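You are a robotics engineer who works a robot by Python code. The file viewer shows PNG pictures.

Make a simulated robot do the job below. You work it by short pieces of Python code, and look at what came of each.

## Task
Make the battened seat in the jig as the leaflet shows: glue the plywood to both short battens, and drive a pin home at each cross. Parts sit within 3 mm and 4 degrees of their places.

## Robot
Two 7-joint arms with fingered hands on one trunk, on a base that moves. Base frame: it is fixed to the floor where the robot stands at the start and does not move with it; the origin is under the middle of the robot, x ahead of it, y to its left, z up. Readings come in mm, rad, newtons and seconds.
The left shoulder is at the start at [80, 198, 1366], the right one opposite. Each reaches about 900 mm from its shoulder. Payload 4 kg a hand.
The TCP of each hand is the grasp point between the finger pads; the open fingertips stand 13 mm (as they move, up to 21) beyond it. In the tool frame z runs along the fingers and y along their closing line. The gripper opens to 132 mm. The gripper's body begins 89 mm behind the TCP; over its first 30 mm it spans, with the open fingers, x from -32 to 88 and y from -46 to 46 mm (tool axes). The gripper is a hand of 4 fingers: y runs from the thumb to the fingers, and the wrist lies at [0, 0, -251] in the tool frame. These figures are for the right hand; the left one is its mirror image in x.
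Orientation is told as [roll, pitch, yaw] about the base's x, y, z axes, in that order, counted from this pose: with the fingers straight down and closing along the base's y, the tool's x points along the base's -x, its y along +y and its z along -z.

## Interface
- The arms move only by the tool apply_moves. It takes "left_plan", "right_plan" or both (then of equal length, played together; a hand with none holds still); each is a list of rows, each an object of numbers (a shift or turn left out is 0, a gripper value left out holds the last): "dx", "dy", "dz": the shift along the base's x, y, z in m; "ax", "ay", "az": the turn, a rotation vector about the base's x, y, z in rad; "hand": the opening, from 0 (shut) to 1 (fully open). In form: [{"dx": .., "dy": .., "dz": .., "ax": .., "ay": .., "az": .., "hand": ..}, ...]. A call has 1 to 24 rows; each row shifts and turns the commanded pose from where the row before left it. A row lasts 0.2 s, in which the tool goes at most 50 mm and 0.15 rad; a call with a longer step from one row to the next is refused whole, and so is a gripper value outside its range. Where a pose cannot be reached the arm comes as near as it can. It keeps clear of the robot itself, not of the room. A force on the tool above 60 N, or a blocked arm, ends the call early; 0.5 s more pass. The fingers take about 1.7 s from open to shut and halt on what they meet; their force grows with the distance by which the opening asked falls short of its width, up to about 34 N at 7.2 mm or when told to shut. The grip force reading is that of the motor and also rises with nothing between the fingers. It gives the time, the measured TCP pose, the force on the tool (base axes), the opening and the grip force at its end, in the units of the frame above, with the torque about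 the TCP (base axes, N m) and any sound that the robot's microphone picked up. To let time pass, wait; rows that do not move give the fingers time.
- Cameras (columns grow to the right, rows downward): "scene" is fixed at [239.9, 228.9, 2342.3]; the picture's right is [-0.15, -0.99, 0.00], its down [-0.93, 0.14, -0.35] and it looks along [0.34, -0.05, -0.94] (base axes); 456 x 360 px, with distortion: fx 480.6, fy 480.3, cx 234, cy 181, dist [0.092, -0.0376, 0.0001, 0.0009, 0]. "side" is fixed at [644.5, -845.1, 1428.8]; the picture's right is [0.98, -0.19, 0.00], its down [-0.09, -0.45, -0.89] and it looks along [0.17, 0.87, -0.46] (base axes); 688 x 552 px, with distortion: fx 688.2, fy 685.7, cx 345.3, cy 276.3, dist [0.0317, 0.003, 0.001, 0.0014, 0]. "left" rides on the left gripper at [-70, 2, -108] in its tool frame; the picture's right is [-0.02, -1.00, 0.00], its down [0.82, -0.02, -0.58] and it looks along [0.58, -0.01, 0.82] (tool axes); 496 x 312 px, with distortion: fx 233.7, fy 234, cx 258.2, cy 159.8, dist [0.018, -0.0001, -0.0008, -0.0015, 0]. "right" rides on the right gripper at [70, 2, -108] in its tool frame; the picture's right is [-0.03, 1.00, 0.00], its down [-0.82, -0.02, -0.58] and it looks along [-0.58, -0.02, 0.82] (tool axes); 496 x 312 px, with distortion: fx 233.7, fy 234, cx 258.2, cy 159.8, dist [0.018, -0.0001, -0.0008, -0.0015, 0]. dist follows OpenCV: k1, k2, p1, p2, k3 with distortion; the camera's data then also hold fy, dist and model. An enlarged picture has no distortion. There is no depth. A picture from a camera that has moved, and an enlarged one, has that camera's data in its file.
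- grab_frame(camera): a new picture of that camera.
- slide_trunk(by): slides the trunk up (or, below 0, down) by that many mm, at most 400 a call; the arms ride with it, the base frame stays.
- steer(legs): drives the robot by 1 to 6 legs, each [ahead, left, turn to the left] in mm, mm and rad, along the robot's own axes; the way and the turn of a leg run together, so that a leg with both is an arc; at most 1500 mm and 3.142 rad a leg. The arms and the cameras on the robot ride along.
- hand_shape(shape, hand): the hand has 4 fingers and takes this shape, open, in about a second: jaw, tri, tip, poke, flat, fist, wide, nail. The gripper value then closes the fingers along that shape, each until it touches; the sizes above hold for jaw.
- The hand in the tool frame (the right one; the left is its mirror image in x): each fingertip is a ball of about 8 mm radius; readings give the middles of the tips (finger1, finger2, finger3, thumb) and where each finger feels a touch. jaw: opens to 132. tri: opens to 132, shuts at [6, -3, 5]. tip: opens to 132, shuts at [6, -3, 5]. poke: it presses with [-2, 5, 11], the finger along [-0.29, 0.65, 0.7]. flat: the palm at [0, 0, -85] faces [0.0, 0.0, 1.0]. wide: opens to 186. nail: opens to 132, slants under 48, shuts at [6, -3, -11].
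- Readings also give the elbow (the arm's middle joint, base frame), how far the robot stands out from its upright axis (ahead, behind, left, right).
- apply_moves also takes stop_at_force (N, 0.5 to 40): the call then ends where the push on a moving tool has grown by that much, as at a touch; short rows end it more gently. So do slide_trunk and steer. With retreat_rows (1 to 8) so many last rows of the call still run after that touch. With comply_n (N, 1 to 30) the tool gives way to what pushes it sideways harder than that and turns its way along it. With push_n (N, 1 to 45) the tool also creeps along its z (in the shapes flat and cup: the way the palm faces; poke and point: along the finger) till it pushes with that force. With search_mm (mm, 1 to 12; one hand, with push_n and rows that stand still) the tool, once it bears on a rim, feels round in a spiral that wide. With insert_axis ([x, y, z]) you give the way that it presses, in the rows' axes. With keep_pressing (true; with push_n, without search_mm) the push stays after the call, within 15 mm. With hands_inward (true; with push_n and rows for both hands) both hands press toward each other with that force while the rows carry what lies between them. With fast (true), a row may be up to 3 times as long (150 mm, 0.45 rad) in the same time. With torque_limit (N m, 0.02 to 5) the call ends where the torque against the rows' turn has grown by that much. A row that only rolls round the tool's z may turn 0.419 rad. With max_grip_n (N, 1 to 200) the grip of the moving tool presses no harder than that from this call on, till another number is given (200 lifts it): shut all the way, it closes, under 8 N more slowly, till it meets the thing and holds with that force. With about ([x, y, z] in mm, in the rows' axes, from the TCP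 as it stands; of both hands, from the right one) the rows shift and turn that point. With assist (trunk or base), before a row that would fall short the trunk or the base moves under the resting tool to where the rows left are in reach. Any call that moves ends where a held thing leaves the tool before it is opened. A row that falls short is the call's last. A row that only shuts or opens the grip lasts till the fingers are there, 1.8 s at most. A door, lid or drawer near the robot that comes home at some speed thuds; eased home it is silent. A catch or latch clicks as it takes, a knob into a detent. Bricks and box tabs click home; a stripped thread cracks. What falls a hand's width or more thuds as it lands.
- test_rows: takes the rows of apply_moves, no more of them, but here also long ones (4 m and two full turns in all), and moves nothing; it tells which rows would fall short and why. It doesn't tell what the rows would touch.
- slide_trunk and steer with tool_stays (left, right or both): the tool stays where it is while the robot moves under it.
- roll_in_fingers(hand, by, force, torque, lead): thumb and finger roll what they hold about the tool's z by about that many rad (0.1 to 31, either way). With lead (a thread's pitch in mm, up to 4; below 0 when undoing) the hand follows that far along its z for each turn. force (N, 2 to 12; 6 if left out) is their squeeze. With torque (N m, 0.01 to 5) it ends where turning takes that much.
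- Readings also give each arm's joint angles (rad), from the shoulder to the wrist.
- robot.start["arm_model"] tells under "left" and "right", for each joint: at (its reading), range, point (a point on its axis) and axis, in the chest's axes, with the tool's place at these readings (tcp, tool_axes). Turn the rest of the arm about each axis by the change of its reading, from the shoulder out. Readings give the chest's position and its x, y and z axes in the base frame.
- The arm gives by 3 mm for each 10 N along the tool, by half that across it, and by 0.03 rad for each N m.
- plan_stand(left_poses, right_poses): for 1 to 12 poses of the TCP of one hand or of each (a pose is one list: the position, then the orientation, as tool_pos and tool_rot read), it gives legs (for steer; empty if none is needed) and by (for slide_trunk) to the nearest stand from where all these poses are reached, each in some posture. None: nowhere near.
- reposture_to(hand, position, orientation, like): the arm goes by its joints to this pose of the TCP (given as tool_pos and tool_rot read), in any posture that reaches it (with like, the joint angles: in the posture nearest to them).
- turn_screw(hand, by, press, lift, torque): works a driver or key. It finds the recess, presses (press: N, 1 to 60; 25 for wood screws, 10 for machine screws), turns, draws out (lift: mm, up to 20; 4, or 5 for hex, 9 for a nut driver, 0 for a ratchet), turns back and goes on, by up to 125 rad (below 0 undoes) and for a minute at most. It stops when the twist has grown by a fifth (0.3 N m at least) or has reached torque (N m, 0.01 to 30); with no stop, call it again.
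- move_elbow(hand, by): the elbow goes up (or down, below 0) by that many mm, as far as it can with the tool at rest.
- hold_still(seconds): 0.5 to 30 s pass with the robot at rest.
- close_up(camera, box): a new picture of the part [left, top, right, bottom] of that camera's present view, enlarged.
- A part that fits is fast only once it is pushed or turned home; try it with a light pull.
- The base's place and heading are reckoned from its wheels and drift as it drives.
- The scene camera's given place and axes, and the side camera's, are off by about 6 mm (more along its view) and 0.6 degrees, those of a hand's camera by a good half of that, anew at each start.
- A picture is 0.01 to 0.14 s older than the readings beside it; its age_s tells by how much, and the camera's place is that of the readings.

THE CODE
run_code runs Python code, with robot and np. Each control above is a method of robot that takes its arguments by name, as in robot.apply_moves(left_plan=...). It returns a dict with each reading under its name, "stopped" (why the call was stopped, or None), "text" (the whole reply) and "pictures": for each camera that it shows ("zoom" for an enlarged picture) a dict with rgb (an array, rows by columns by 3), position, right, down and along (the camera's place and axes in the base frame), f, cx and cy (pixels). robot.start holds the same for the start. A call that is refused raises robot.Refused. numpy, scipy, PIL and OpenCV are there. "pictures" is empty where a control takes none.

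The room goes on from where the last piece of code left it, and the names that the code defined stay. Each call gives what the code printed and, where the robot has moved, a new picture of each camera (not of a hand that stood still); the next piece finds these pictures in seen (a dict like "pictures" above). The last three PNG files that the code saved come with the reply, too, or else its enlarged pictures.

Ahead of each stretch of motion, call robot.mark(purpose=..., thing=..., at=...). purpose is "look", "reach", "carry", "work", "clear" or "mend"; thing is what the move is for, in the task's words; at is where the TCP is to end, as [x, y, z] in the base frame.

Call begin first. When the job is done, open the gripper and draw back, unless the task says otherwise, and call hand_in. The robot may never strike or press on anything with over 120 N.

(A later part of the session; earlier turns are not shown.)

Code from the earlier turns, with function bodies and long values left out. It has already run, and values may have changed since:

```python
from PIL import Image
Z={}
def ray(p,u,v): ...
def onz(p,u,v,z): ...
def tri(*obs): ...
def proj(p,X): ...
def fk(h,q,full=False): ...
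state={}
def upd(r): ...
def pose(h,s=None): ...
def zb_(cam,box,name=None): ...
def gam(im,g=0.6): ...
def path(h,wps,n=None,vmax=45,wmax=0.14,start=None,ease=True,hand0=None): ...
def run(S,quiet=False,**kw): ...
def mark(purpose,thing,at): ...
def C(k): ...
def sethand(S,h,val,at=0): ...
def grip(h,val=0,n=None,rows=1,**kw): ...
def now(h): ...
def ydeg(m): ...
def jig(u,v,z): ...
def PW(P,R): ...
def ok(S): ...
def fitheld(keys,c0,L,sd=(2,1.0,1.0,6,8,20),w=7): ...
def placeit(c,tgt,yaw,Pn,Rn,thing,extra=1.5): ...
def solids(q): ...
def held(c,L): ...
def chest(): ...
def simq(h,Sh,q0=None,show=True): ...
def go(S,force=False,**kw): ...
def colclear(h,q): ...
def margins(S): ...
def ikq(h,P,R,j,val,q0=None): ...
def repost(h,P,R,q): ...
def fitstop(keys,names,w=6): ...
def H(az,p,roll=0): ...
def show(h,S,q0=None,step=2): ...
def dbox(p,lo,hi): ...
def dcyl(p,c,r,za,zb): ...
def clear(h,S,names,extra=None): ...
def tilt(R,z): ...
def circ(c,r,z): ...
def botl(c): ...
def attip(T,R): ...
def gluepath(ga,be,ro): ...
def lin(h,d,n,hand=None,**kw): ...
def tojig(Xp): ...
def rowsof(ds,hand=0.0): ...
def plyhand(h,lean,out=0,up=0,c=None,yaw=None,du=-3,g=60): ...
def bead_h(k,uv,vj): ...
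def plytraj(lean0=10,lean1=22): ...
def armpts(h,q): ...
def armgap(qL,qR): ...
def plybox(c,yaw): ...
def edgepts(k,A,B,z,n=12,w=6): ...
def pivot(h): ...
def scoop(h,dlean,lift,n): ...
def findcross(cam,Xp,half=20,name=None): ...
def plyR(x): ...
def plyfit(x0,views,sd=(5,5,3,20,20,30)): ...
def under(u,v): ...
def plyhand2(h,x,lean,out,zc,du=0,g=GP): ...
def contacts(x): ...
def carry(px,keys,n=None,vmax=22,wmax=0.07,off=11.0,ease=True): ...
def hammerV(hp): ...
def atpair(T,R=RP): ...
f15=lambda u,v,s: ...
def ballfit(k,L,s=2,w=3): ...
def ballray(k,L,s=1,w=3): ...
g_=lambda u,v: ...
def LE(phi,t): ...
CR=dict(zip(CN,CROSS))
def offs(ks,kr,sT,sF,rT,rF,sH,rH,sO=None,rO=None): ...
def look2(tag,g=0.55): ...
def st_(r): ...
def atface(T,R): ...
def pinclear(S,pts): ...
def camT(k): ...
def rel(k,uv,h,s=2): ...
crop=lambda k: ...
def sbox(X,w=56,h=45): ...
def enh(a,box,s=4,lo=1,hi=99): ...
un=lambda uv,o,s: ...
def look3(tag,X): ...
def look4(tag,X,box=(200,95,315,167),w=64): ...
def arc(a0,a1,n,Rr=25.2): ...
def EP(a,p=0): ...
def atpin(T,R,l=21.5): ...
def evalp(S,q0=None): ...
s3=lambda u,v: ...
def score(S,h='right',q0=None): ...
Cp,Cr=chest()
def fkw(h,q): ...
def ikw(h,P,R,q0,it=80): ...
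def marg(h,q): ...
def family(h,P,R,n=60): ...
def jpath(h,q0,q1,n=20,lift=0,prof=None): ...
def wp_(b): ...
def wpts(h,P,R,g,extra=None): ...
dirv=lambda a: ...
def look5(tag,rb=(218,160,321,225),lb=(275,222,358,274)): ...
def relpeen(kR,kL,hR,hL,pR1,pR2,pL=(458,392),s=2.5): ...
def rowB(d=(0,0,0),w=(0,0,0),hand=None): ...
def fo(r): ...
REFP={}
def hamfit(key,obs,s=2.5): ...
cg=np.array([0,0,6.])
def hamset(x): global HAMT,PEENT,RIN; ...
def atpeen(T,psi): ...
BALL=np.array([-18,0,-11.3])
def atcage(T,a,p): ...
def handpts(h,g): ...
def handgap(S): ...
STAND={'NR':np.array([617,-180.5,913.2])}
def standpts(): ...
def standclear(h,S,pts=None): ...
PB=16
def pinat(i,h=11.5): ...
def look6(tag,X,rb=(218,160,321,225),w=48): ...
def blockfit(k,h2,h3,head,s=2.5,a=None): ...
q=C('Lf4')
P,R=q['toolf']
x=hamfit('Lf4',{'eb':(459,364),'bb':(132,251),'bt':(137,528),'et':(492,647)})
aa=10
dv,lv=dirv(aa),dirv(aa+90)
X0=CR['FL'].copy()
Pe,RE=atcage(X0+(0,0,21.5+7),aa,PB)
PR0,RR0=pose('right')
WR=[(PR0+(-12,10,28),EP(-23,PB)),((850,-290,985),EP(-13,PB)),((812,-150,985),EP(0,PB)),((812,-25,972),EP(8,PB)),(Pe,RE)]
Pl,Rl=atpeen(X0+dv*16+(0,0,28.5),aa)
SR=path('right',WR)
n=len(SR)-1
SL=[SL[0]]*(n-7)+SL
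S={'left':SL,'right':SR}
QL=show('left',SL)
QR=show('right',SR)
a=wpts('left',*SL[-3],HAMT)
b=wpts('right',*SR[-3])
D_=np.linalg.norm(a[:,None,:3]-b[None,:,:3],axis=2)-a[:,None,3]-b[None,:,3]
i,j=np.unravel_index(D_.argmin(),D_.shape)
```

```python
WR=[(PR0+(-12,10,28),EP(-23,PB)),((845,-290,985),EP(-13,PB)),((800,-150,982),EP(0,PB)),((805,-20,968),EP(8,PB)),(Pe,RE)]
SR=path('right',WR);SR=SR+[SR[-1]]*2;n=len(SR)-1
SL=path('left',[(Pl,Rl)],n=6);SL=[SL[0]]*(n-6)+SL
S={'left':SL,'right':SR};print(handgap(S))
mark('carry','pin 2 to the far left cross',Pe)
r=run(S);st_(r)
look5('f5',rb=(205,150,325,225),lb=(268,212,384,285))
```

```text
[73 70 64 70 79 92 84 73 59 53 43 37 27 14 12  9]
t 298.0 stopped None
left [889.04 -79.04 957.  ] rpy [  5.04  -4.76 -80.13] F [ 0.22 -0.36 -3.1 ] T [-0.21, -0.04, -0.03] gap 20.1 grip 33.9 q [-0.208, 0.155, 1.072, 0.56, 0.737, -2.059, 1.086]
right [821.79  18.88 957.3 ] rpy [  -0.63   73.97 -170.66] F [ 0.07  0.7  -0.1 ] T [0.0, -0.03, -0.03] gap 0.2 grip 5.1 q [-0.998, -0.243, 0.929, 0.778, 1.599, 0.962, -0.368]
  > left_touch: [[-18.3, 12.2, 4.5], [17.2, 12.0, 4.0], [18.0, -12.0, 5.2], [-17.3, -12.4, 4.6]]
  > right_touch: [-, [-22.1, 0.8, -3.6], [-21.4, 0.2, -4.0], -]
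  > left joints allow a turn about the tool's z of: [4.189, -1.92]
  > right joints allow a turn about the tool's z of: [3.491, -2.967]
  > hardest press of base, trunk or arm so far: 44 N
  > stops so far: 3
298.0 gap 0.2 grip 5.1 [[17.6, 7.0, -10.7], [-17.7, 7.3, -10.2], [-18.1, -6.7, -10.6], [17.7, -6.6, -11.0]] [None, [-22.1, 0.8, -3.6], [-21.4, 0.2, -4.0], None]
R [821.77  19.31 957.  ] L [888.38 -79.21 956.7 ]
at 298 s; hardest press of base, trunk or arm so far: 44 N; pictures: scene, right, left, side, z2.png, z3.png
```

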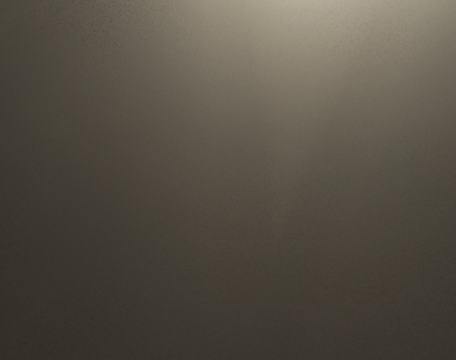

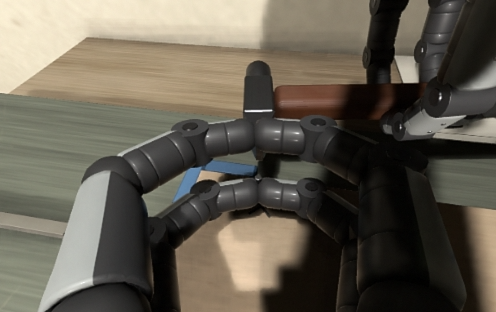

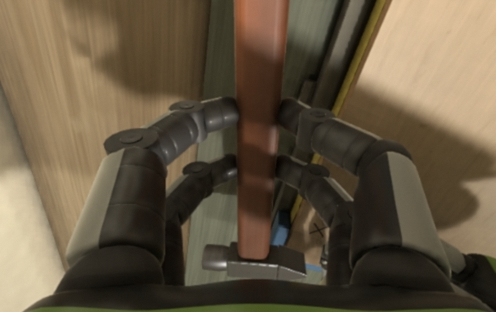

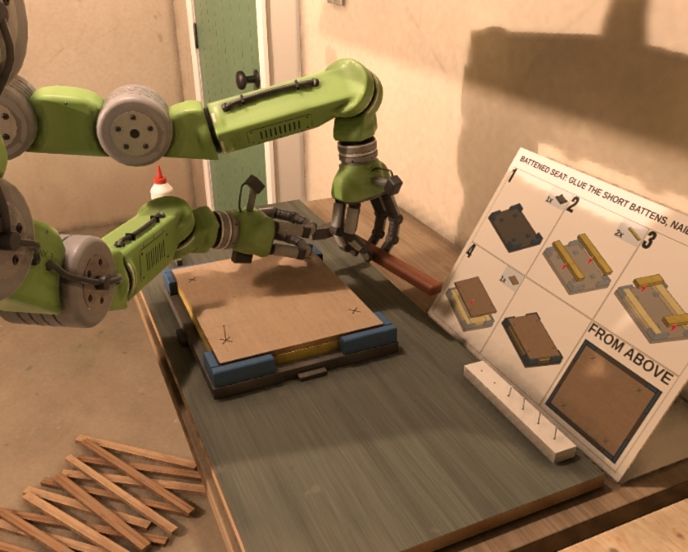

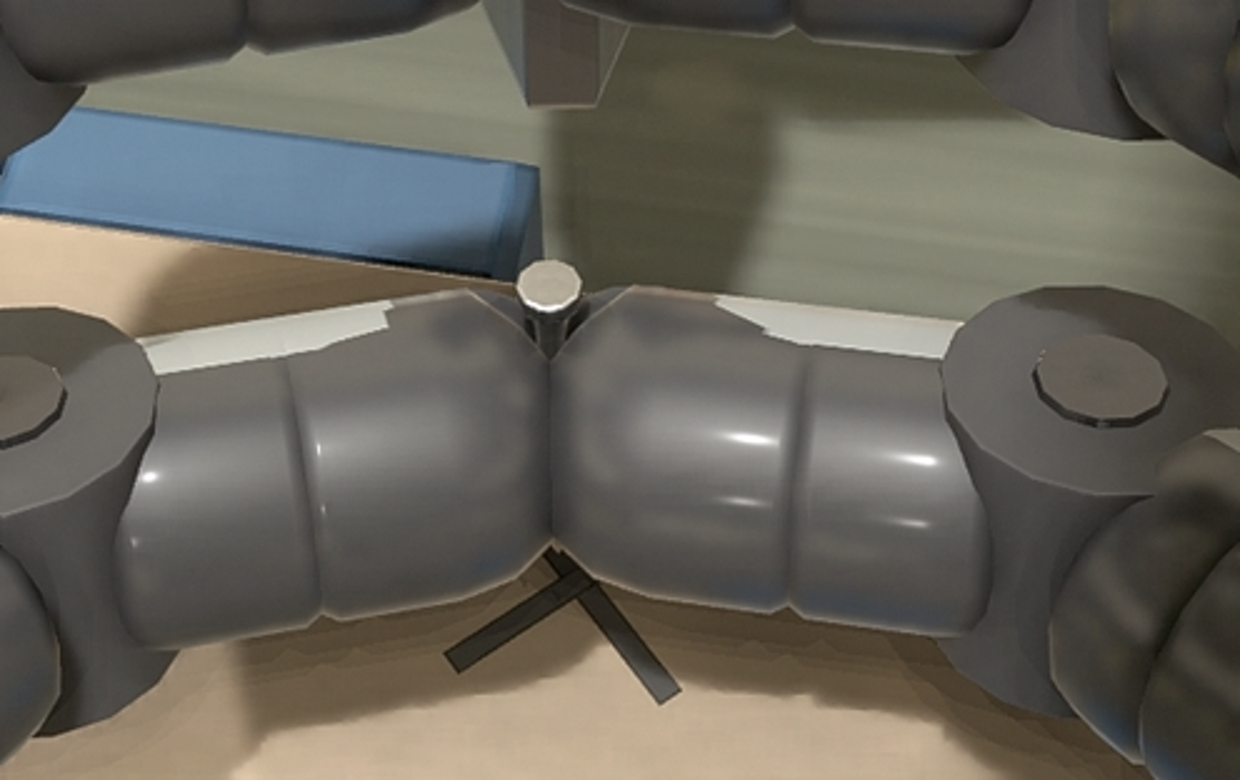

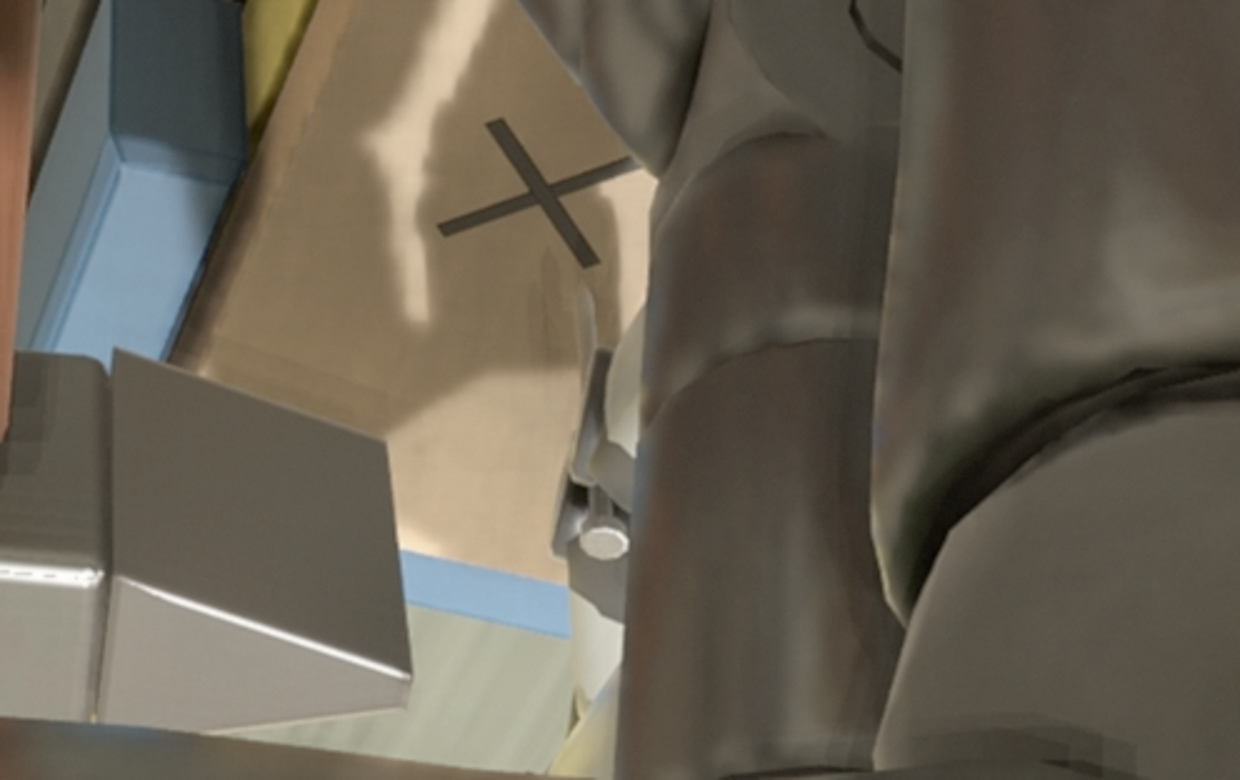

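```python
def pinmeas(tag,hR,hL,pL,cR=None,cL=None,s=2.5,L=26.1):
    qr,ql=C('R'+tag),C('L'+tag)
    hd,e=tri((qr,*f15(*hR,s)),(ql,*f15(*hL,s)))
    # shift of the left camera that makes the head rays meet
    o,d=ray(ql,*f15(*hL,s));hl=o+d*((hd-o)@d)/(d@d);o2,d2=ray(qr,*f15(*hR,s));hr=o2+d2*((hd-o2)@d2)/(d2@d2);sh=hr-hl
    P,R=qr['toolf'];bc=P+R@BALL
    print('head',np.round(hr,2),e,'from balls: along %.2f left %.2f up %.2f'%((hr-bc)@dv,(hr-bc)@lv,(hr-bc)[2]))
    out={'head':hr,'sh':sh}
    if pL is not None:
        o,d=ray(ql,*f15(*pL,s));o=o+sh;d=d/np.linalg.norm(d)
        # point: on the left ray, in the hand's mid plane (y=const of head) or at length L
        t=((hr-o)@lv)/(d@lv);p1=o+t*d
        b=(o-hr)@d;c=(o-hr)@(o-hr)-L*L;t2=-b+np.sqrt(max(b*b-c,0));p2=o+t2*d
        print('point (no side lean) rel head along %.2f up %.2f | (by length) along %.2f left %.2f'%((p1-hr)@dv,(p1-hr)[2],(p2-hr)@dv,(p2-hr)@lv));out['pt']=p2
    if cR is not None:
        q2=dict(ql);q2['position']=ql['position']+sh
        cx,e=tri((qr,*f15(*cR,s)),(q2,*f15(*cL,s)));out['cx']=cx
        print('cross',np.round(cx,2),e,'head rel cross along %.2f left %.2f up %.2f'%((hr-cx)@dv,(hr-cx)@lv,(hr-cx)[2]),'h0 %.2f'%(bc[2]-cx[2]))
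    return out
m5=pinmeas('f5',(549,284),(603,542),(584,280),(582,582),(543,194))
relpeen('Rf5','Lf5',(549,284),(603,542),(596,105),(529,106),pL=(386,441))
Z['sf5']=zb_('side',sbox(X0+(0,0,22),64,51));Image.fromarray(gam(Z['sf5']['rgb'],0.7)).resize((1376,1104),Image.BICUBIC).save('z1.png')
Z['sNR']=zb_('side',sbox(STAND['NR']+(0,0,10),50,40));Image.fromarray(gam(Z['sNR']['rgb'],0.7)).resize((1376,1104),Image.BICUBIC).save('z3.png')
```

```text
head [814.18  17.73 947.07] [0.7, 0.7] from balls: along 8.10 left -0.30 up 4.23
point (no side lean) rel head along -2.33 up -25.67 | (by length) along -2.43 left 0.34
cross [814.48  16.62 913.01] [0.1, 0.1] head rel cross along -0.11 left 1.15 up 34.06 h0 29.83
head [813.77  17.25 946.73] [0.7, 0.7] peen along 16.47 left -0.85 up -5.06 [0.7, 0.7]
at 298 s; hardest press of base, trunk or arm so far: 44 N; pictures: z1.png, z3.png
```

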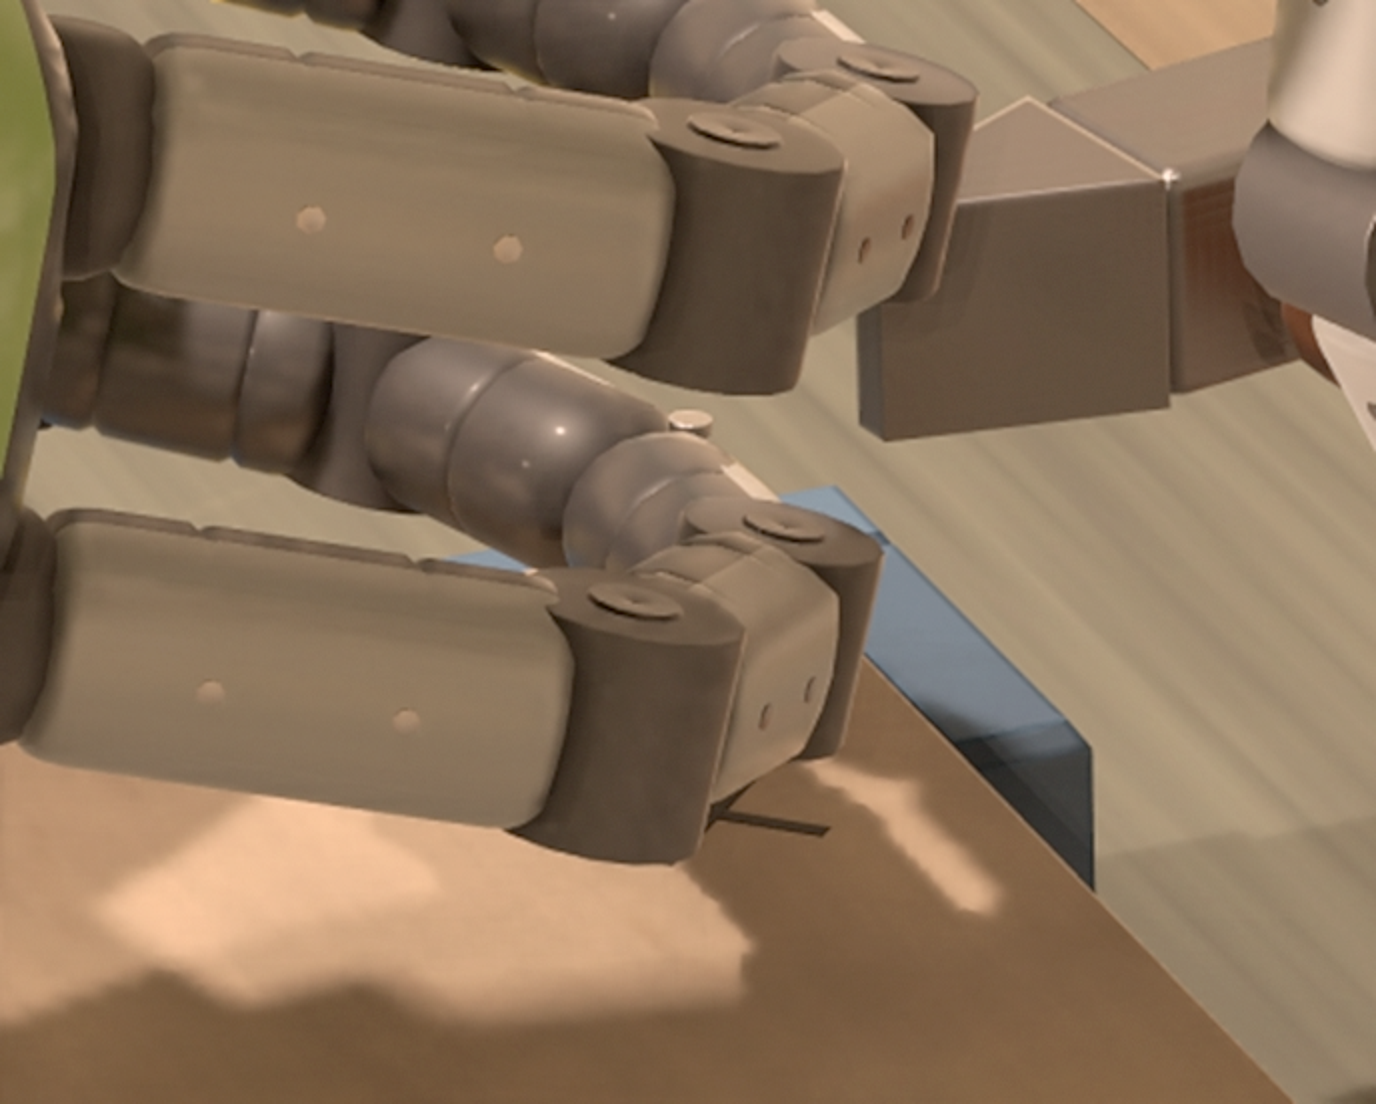

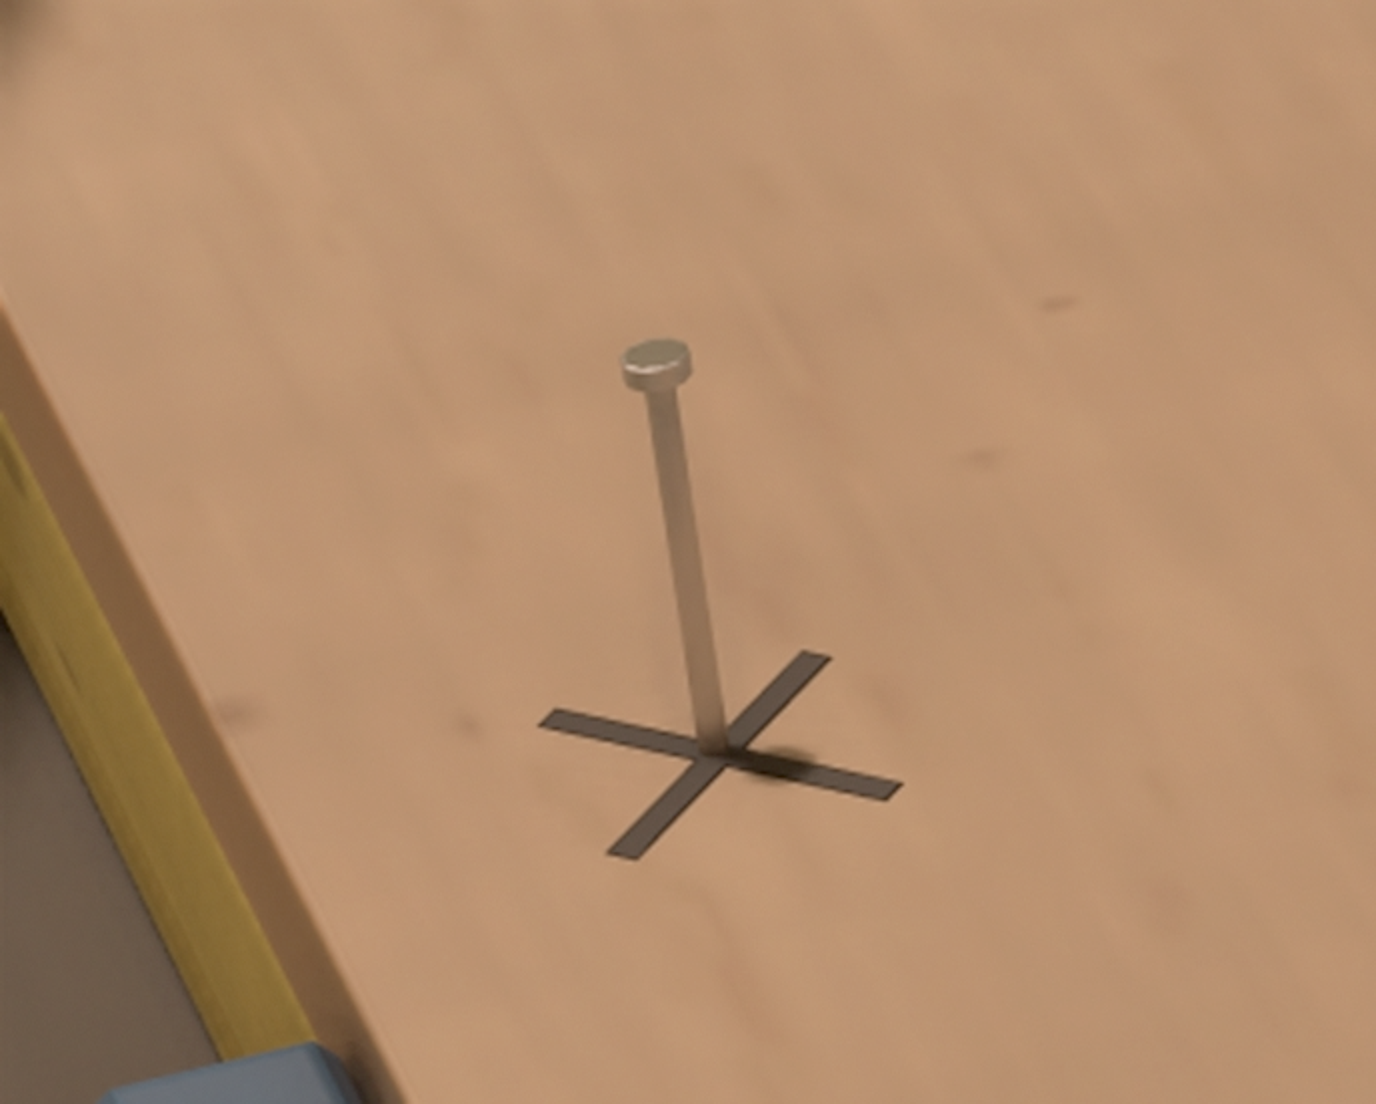

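```python
qs=C('sNR');b=onz(qs,*f15(712,748,2),913.2);c_=onz(qs,*f15(721,755,2),913.2)
o,d=ray(qs,*f15(656,355,2));t=((b-o)[:2]@d[:2])/(d[:2]@d[:2]);print('pin1 base-cross',b-c_,'head',o+t*d-b)
dr=dv*2.5-lv*1.5+(0,0,-8.6);dl=-dv*4.5-lv*0.3+(0,0,-1.6)
w=np.array([0.2,0.35,0.25,0.13,0.07])
mark('carry','pin 2 point onto the far left cross',pose('right')[0]+dr)
r=upd(robot.apply_moves(left_plan=[rowB(dl*x_) for x_ in w],right_plan=[rowB(dr*x_) for x_ in w]));fo(r);st_(r)
look5('f6',rb=(215,140,311,200),lb=(268,218,364,278))
```

```text
pin1 base-cross [-0.22  0.83  0.  ] head [-0.84  0.2  23.24]
left Fmean None F [-0.7  1.1 -1.8] T.dv -0.20 T.lv -0.00
right Fmean None F [ 0.2 -0.5  2. ] T.dv -0.01 T.lv 0.05
299.6 None []
299.6 gap 0.2 grip 5.0 [[17.6, 7.0, -10.7], [-17.7, 7.3, -10.2], [-18.1, -6.7, -10.6], [17.7, -6.6, -11.0]] [None, [-22.2, 0.5, -3.4], [-21.5, 0.1, -4.5], None]
R [825.6   19.35 949.18] L [884.3  -80.05 955.06]
at 300 s; hardest press of base, trunk or arm so far: 44 N; pictures: scene, right, left, side, z2.png, z3.png
```

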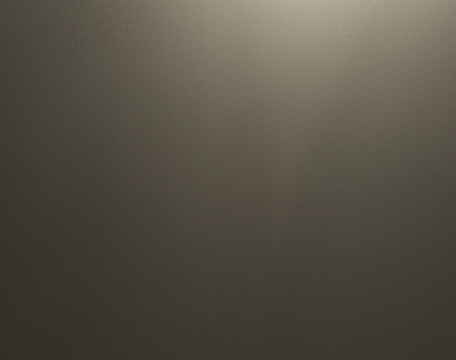

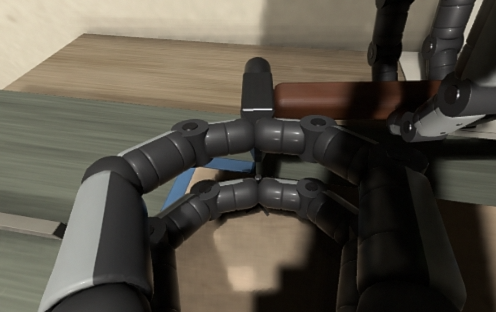

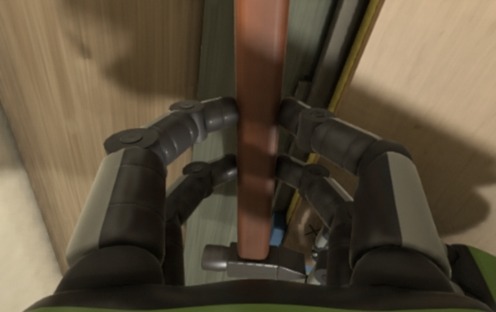

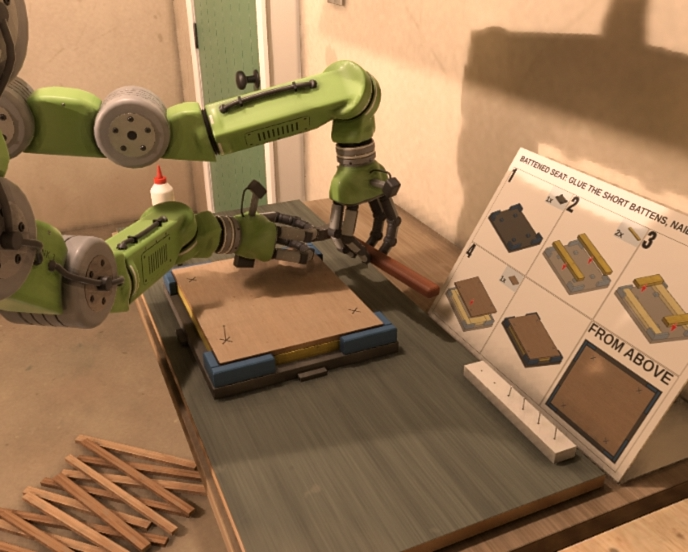

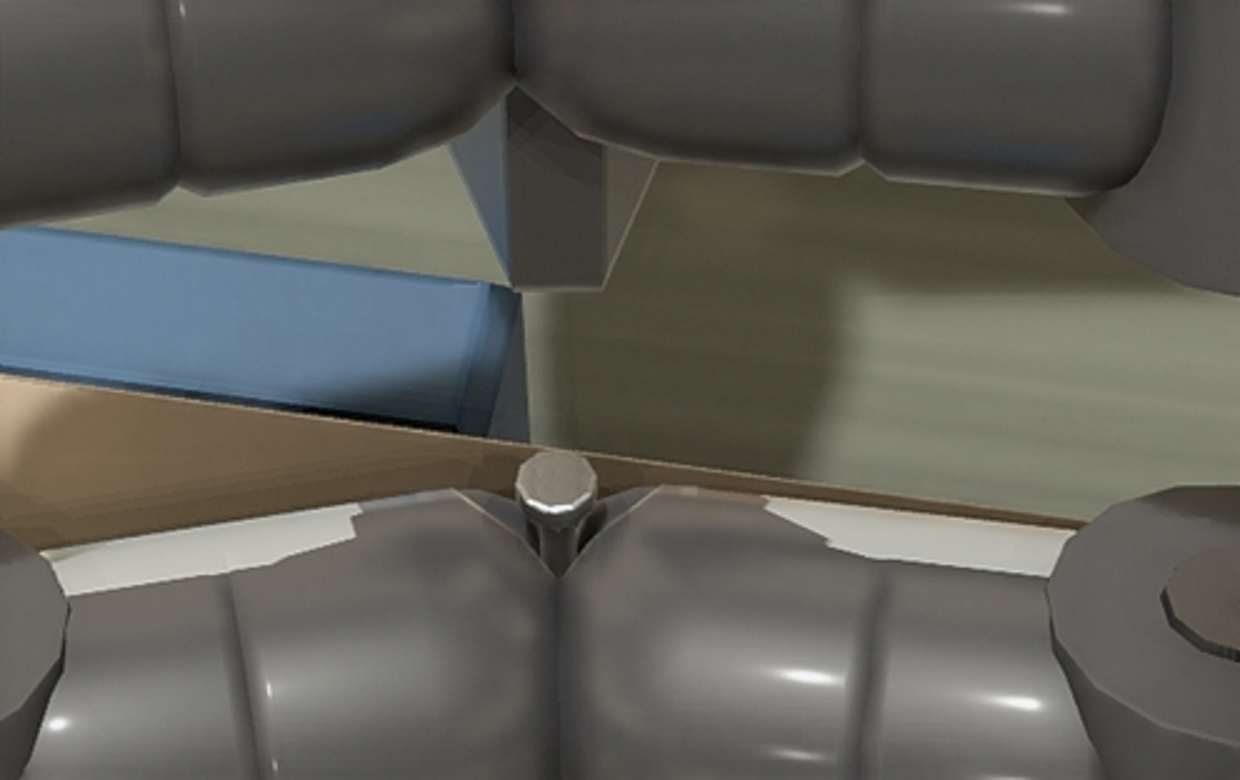

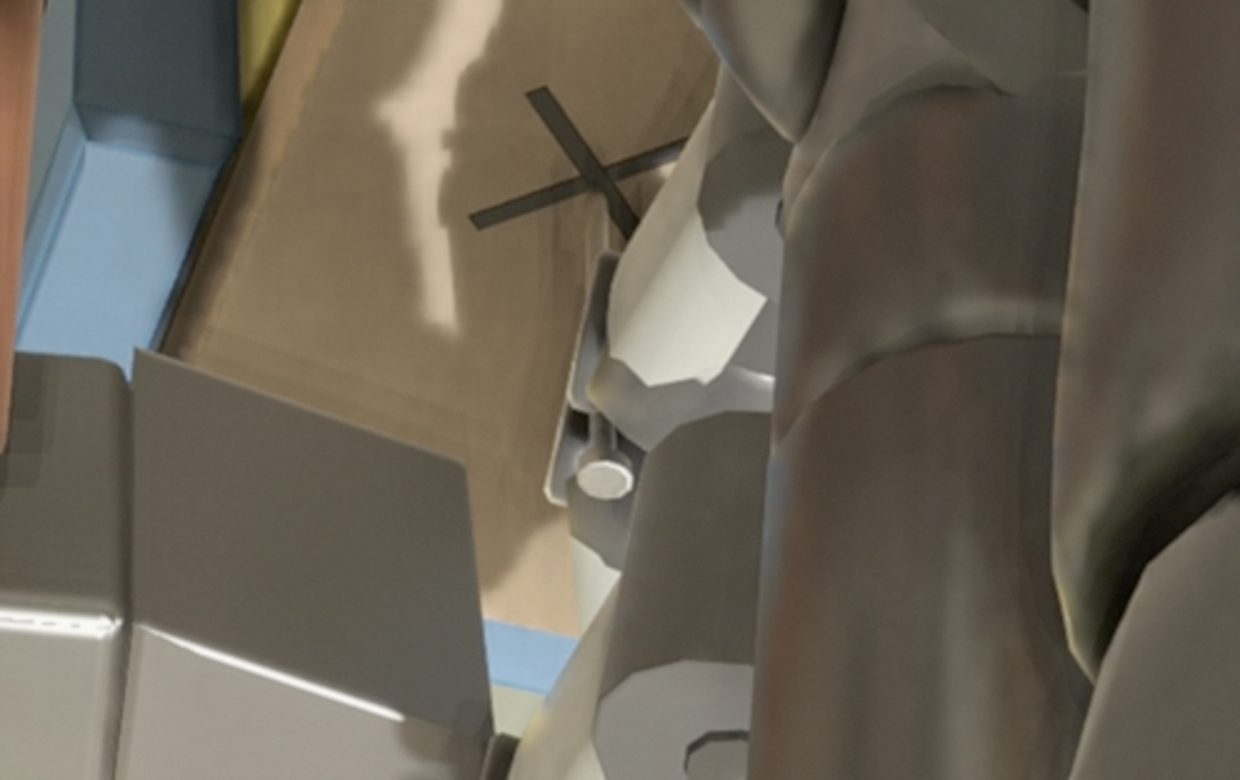

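```python
def pin2(tag,hR,hL,pL,cL,s=2.5,zw=None,L=26.1):
    m=pinmeas(tag,hR,hL,pL,s=s);ql=dict(C('L'+tag));ql['position']=ql['position']+m['sh']
    P,R=C('R'+tag)['toolf'];bc=P+R@BALL
    zw=m['head'][2]-L if zw is None else zw
    cx=onz(ql,*f15(*cL,s),zw);pt=onz(ql,*f15(*pL,s),zw);hr=m['head']
    print('wood z %.2f h0 %.2f | point rel cross along %.2f left %.2f | head rel point along %.2f left %.2f'%(zw,bc[2]-zw,(pt-cx)@dv,(pt-cx)@lv,(hr-pt)@dv,(hr-pt)@lv),'cross',np.round(cx,1))
pin2('f6',(556,478),(605,481),(596,186),(597,178))
relpeen('Rf6','Lf6',(556,478),(605,481),(603,287),(514,289),pL=(464,464))
Z['Lf6b']=zb_('left',[280,218,363,270]);Image.fromarray(enh(Z['Lf6b']['rgb'],(150,30,290,170),7)).save('z3.png')
Z['Rf6b']=zb_('right',[218,175,301,227]);Image.fromarray(gam(Z['Rf6b']['rgb'],0.7)).resize((1240,780),Image.BICUBIC).save('z2.png')
```

```text
head [817.71  17.73 940.04] [1.0, 1.0] from balls: along 7.78 left -0.28 up 5.03
point (no side lean) rel head along -2.40 up -25.26 | (by length) along -2.59 left 0.73
wood z 913.94 h0 21.07 | point rel cross along -0.05 left 0.81 | head rel point along 2.63 left -0.88 cross [815.2  17.3 913.9]
head [817.12  17.05 939.55] [1.0, 1.0] peen along 9.36 left -0.24 up 1.37 [0.9, 0.9]
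at 300 s; hardest press of base, trunk or arm so far: 44 N; pictures: z3.png, z2.png
```

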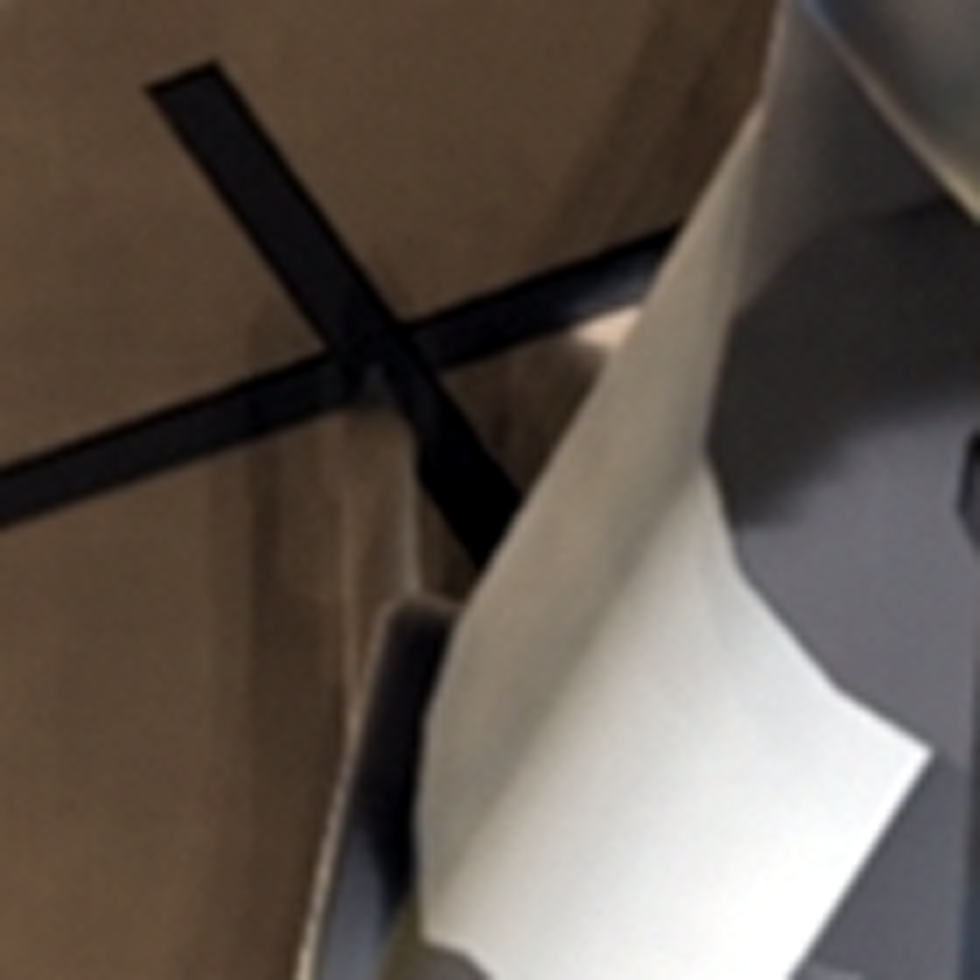

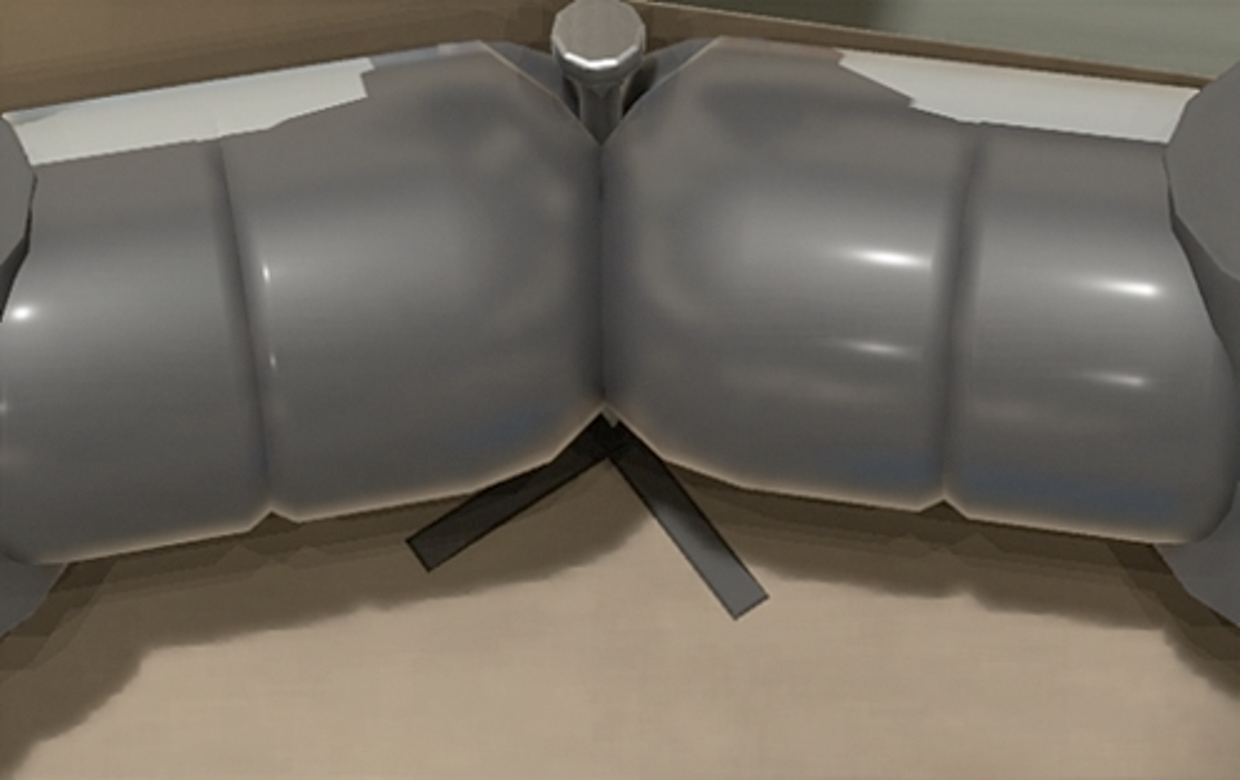

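```python
dr=-dv*2.3+(0,0,-0.2);dl=-dv*7.5+lv*0.3+(0,0,-0.2)
w=np.array([0.2,0.3,0.3,0.2])
mark('work','stand pin 2 upright, hammer peen to its head',pose('right')[0]+dr)
r=upd(robot.apply_moves(left_plan=[rowB(dl*x_) for x_ in w],right_plan=[rowB(dr*x_) for x_ in w]));fo(r);st_(r)
look5('f7',rb=(215,145,311,205),lb=(268,218,364,278))
```

```text
left Fmean None F [-0.  -0.1 -2.9] T.dv -0.15 T.lv 0.00
right Fmean None F [-0.4 -0.1  0.4] T.dv -0.02 T.lv -0.01
301.4 None []
301.4 gap 0.2 grip 5.1 [[17.6, 7.0, -10.7], [-17.7, 7.3, -10.2], [-18.1, -6.7, -10.6], [17.7, -6.6, -11.0]] [None, [-20.7, 1.6, -4.2], [-20.7, -0.5, -4.0], None]
R [821.77  16.99 948.72] L [877.   -81.01 954.79]
at 301 s; hardest press of base, trunk or arm so far: 44 N; pictures: scene, left, side, z2.png, z3.png
```

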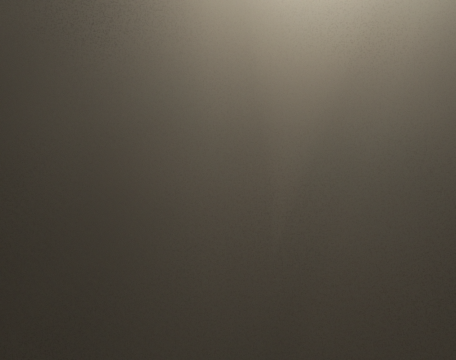

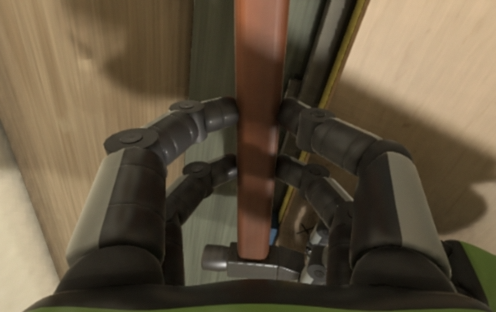

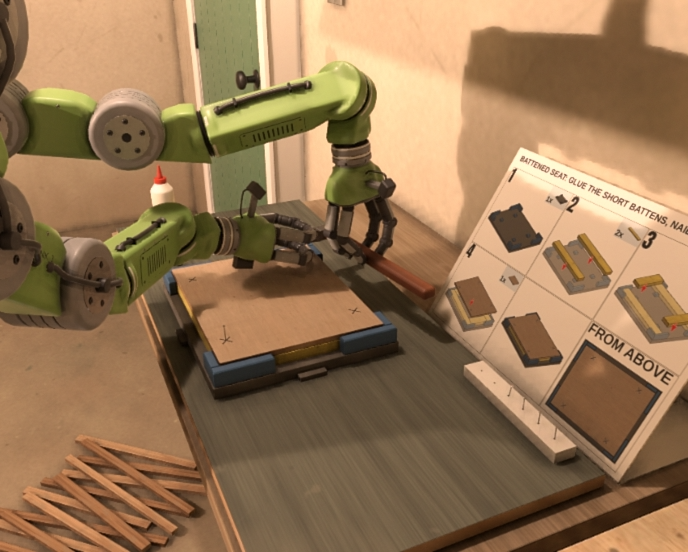

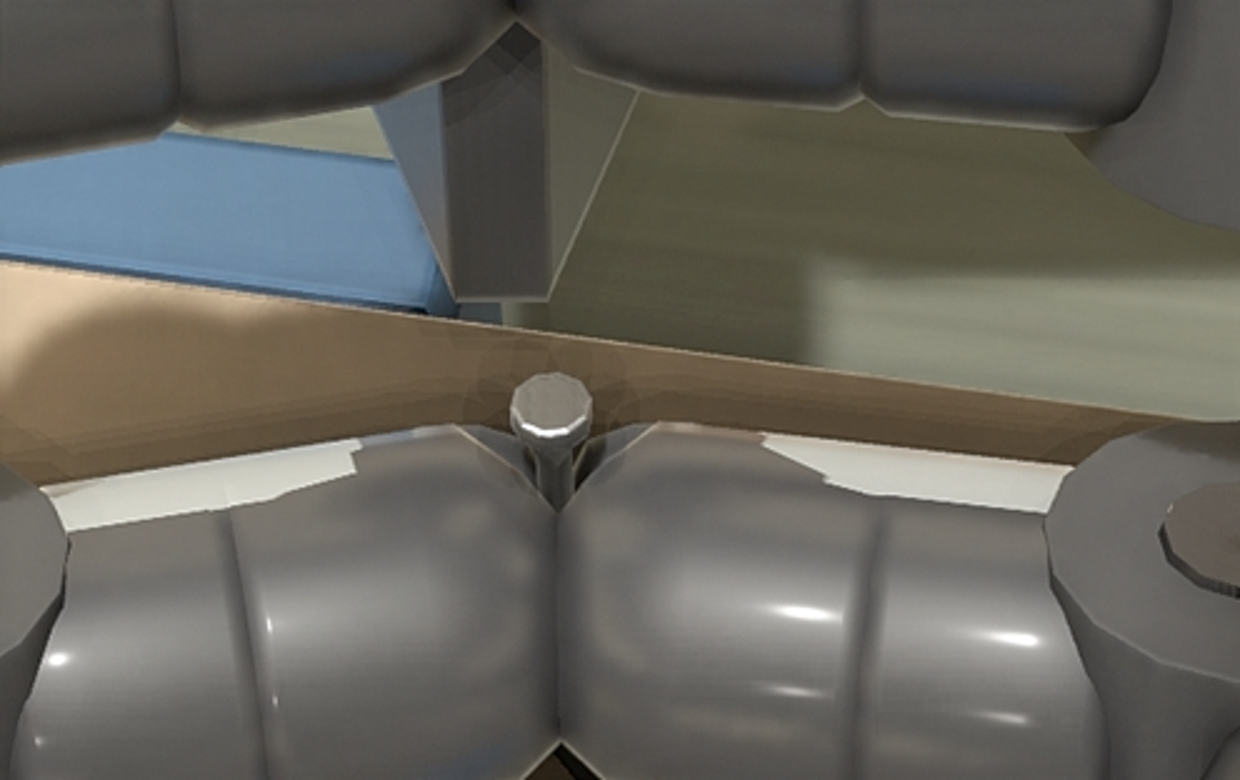

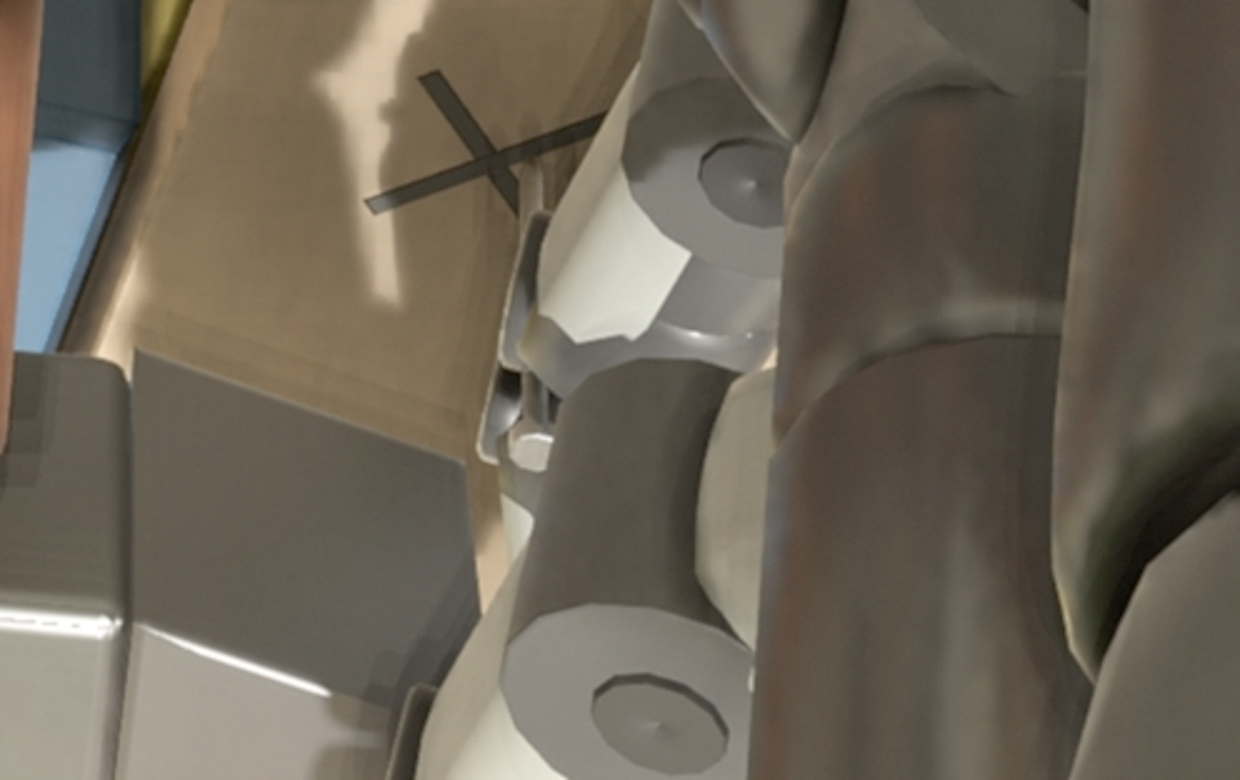

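```python
pin2('f7',(551,402),(534,452),(527,160),(492,162))
relpeen('Rf7','Lf7',(551,402),(534,452),(548,299),(455,300),pL=(464,464))
P,R=C('Rf7')['toolf']
Z['sb']=zb_('side',sbox(P+R@np.array([-45,0,-118]),64,51));Image.fromarray(gam(Z['sb']['rgb'],0.7)).resize((1376,1104),Image.BICUBIC).save('z1.png')
bx=np.array([(-54.5,6.5,-132.5),(-54.5,-6.5,-132.5),(-54.5,6.5,-102)])
print(np.round((proj(C('sb'),P+bx@R.T)+0.5)*2-0.5),np.round(P+bx@R.T))
```

```text
head [814.93  15.77 938.85] [0.7, 0.7] from balls: along 8.93 left -0.04 up 4.26
point (no side lean) rel head along -2.04 up -25.23 | (by length) along -2.23 left 0.79
wood z 912.75 h0 21.84 | point rel cross along -2.45 left -0.50 | head rel point along 2.25 left -0.90 cross [814.9  17.2 912.8]
head [814.52  15.29 938.5 ] [0.7, 0.7] peen along 4.61 left 2.11 up 1.36 [0.7, 0.7]
[[546. 709.]
 [466. 645.]
 [902. 709.]] [[683. -14. 933.]
 [680.  -1. 933.]
 [711.  -9. 925.]]
at 301 s; hardest press of base, trunk or arm so far: 44 N; pictures: z1.png
```

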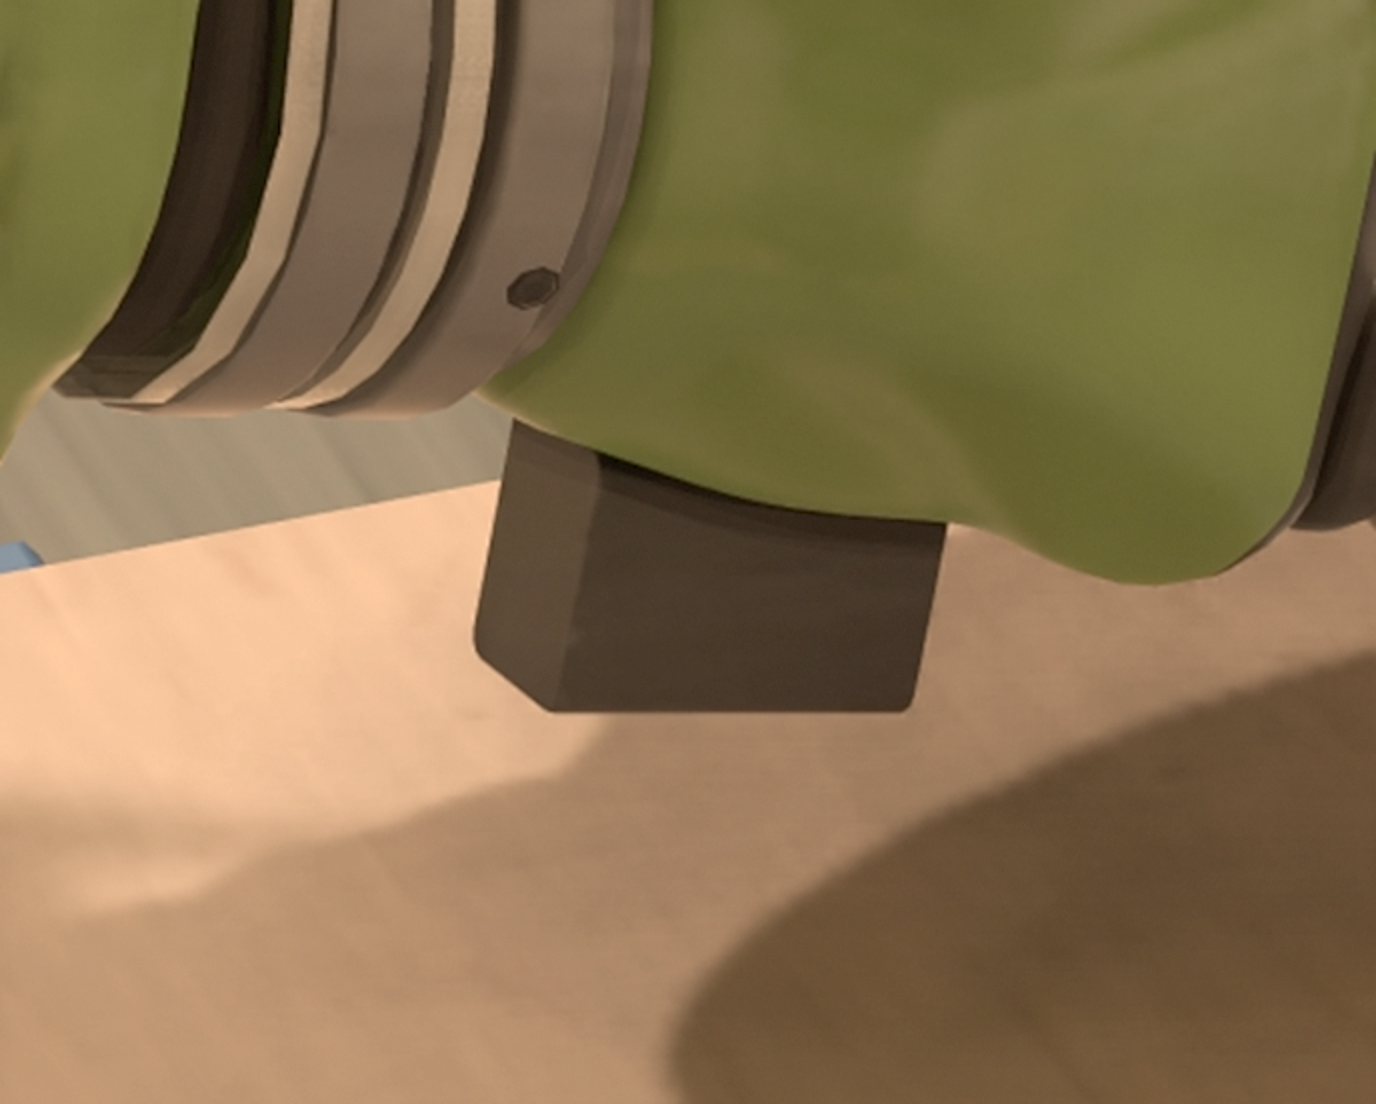

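```python
Rr=[rowB((0,0,1.3)),rowB(dv*1.7+lv*0.6+(0,0,0.2)),rowB(dv*1.4+lv*0.5),rowB((0,0,-1.0)),rowB((0,0,-1.1)),rowB(),rowB(),rowB()]
L=[rowB(),rowB(-lv*0.7),rowB(-lv*0.7),rowB(),rowB(),rowB(-dv*1.5),rowB(-dv*1.7),rowB(-dv*1.0)]
mark('mend','pin 2 point back onto the cross, peen over its head',pose('right')[0]+dv*2.6)
r=upd(robot.apply_moves(left_plan=L,right_plan=Rr));fo(r);st_(r)
look5('f8',rb=(215,150,317,214),lb=(268,218,364,278))
```

```text
left Fmean None F [ 0.   0.  -2.3] T.dv -0.20 T.lv -0.01
right Fmean None F [-0.5 -0.2  0.1] T.dv 0.03 T.lv -0.01
303.5 None []
303.5 gap 0.2 grip 4.5 [[17.8, 4.4, -10.3], [-17.7, 7.3, -10.2], [-18.1, -6.7, -10.6], [17.7, -6.6, -11.0]] [None, [-21.2, 1.2, -4.1], [-21.2, -1.4, -3.4], None]
R [825.58  19.04 948.44] L [872.77 -84.56 955.41]
at 303 s; hardest press of base, trunk or arm so far: 44 N; pictures: scene, right, left, side, z2.png, z3.png
```

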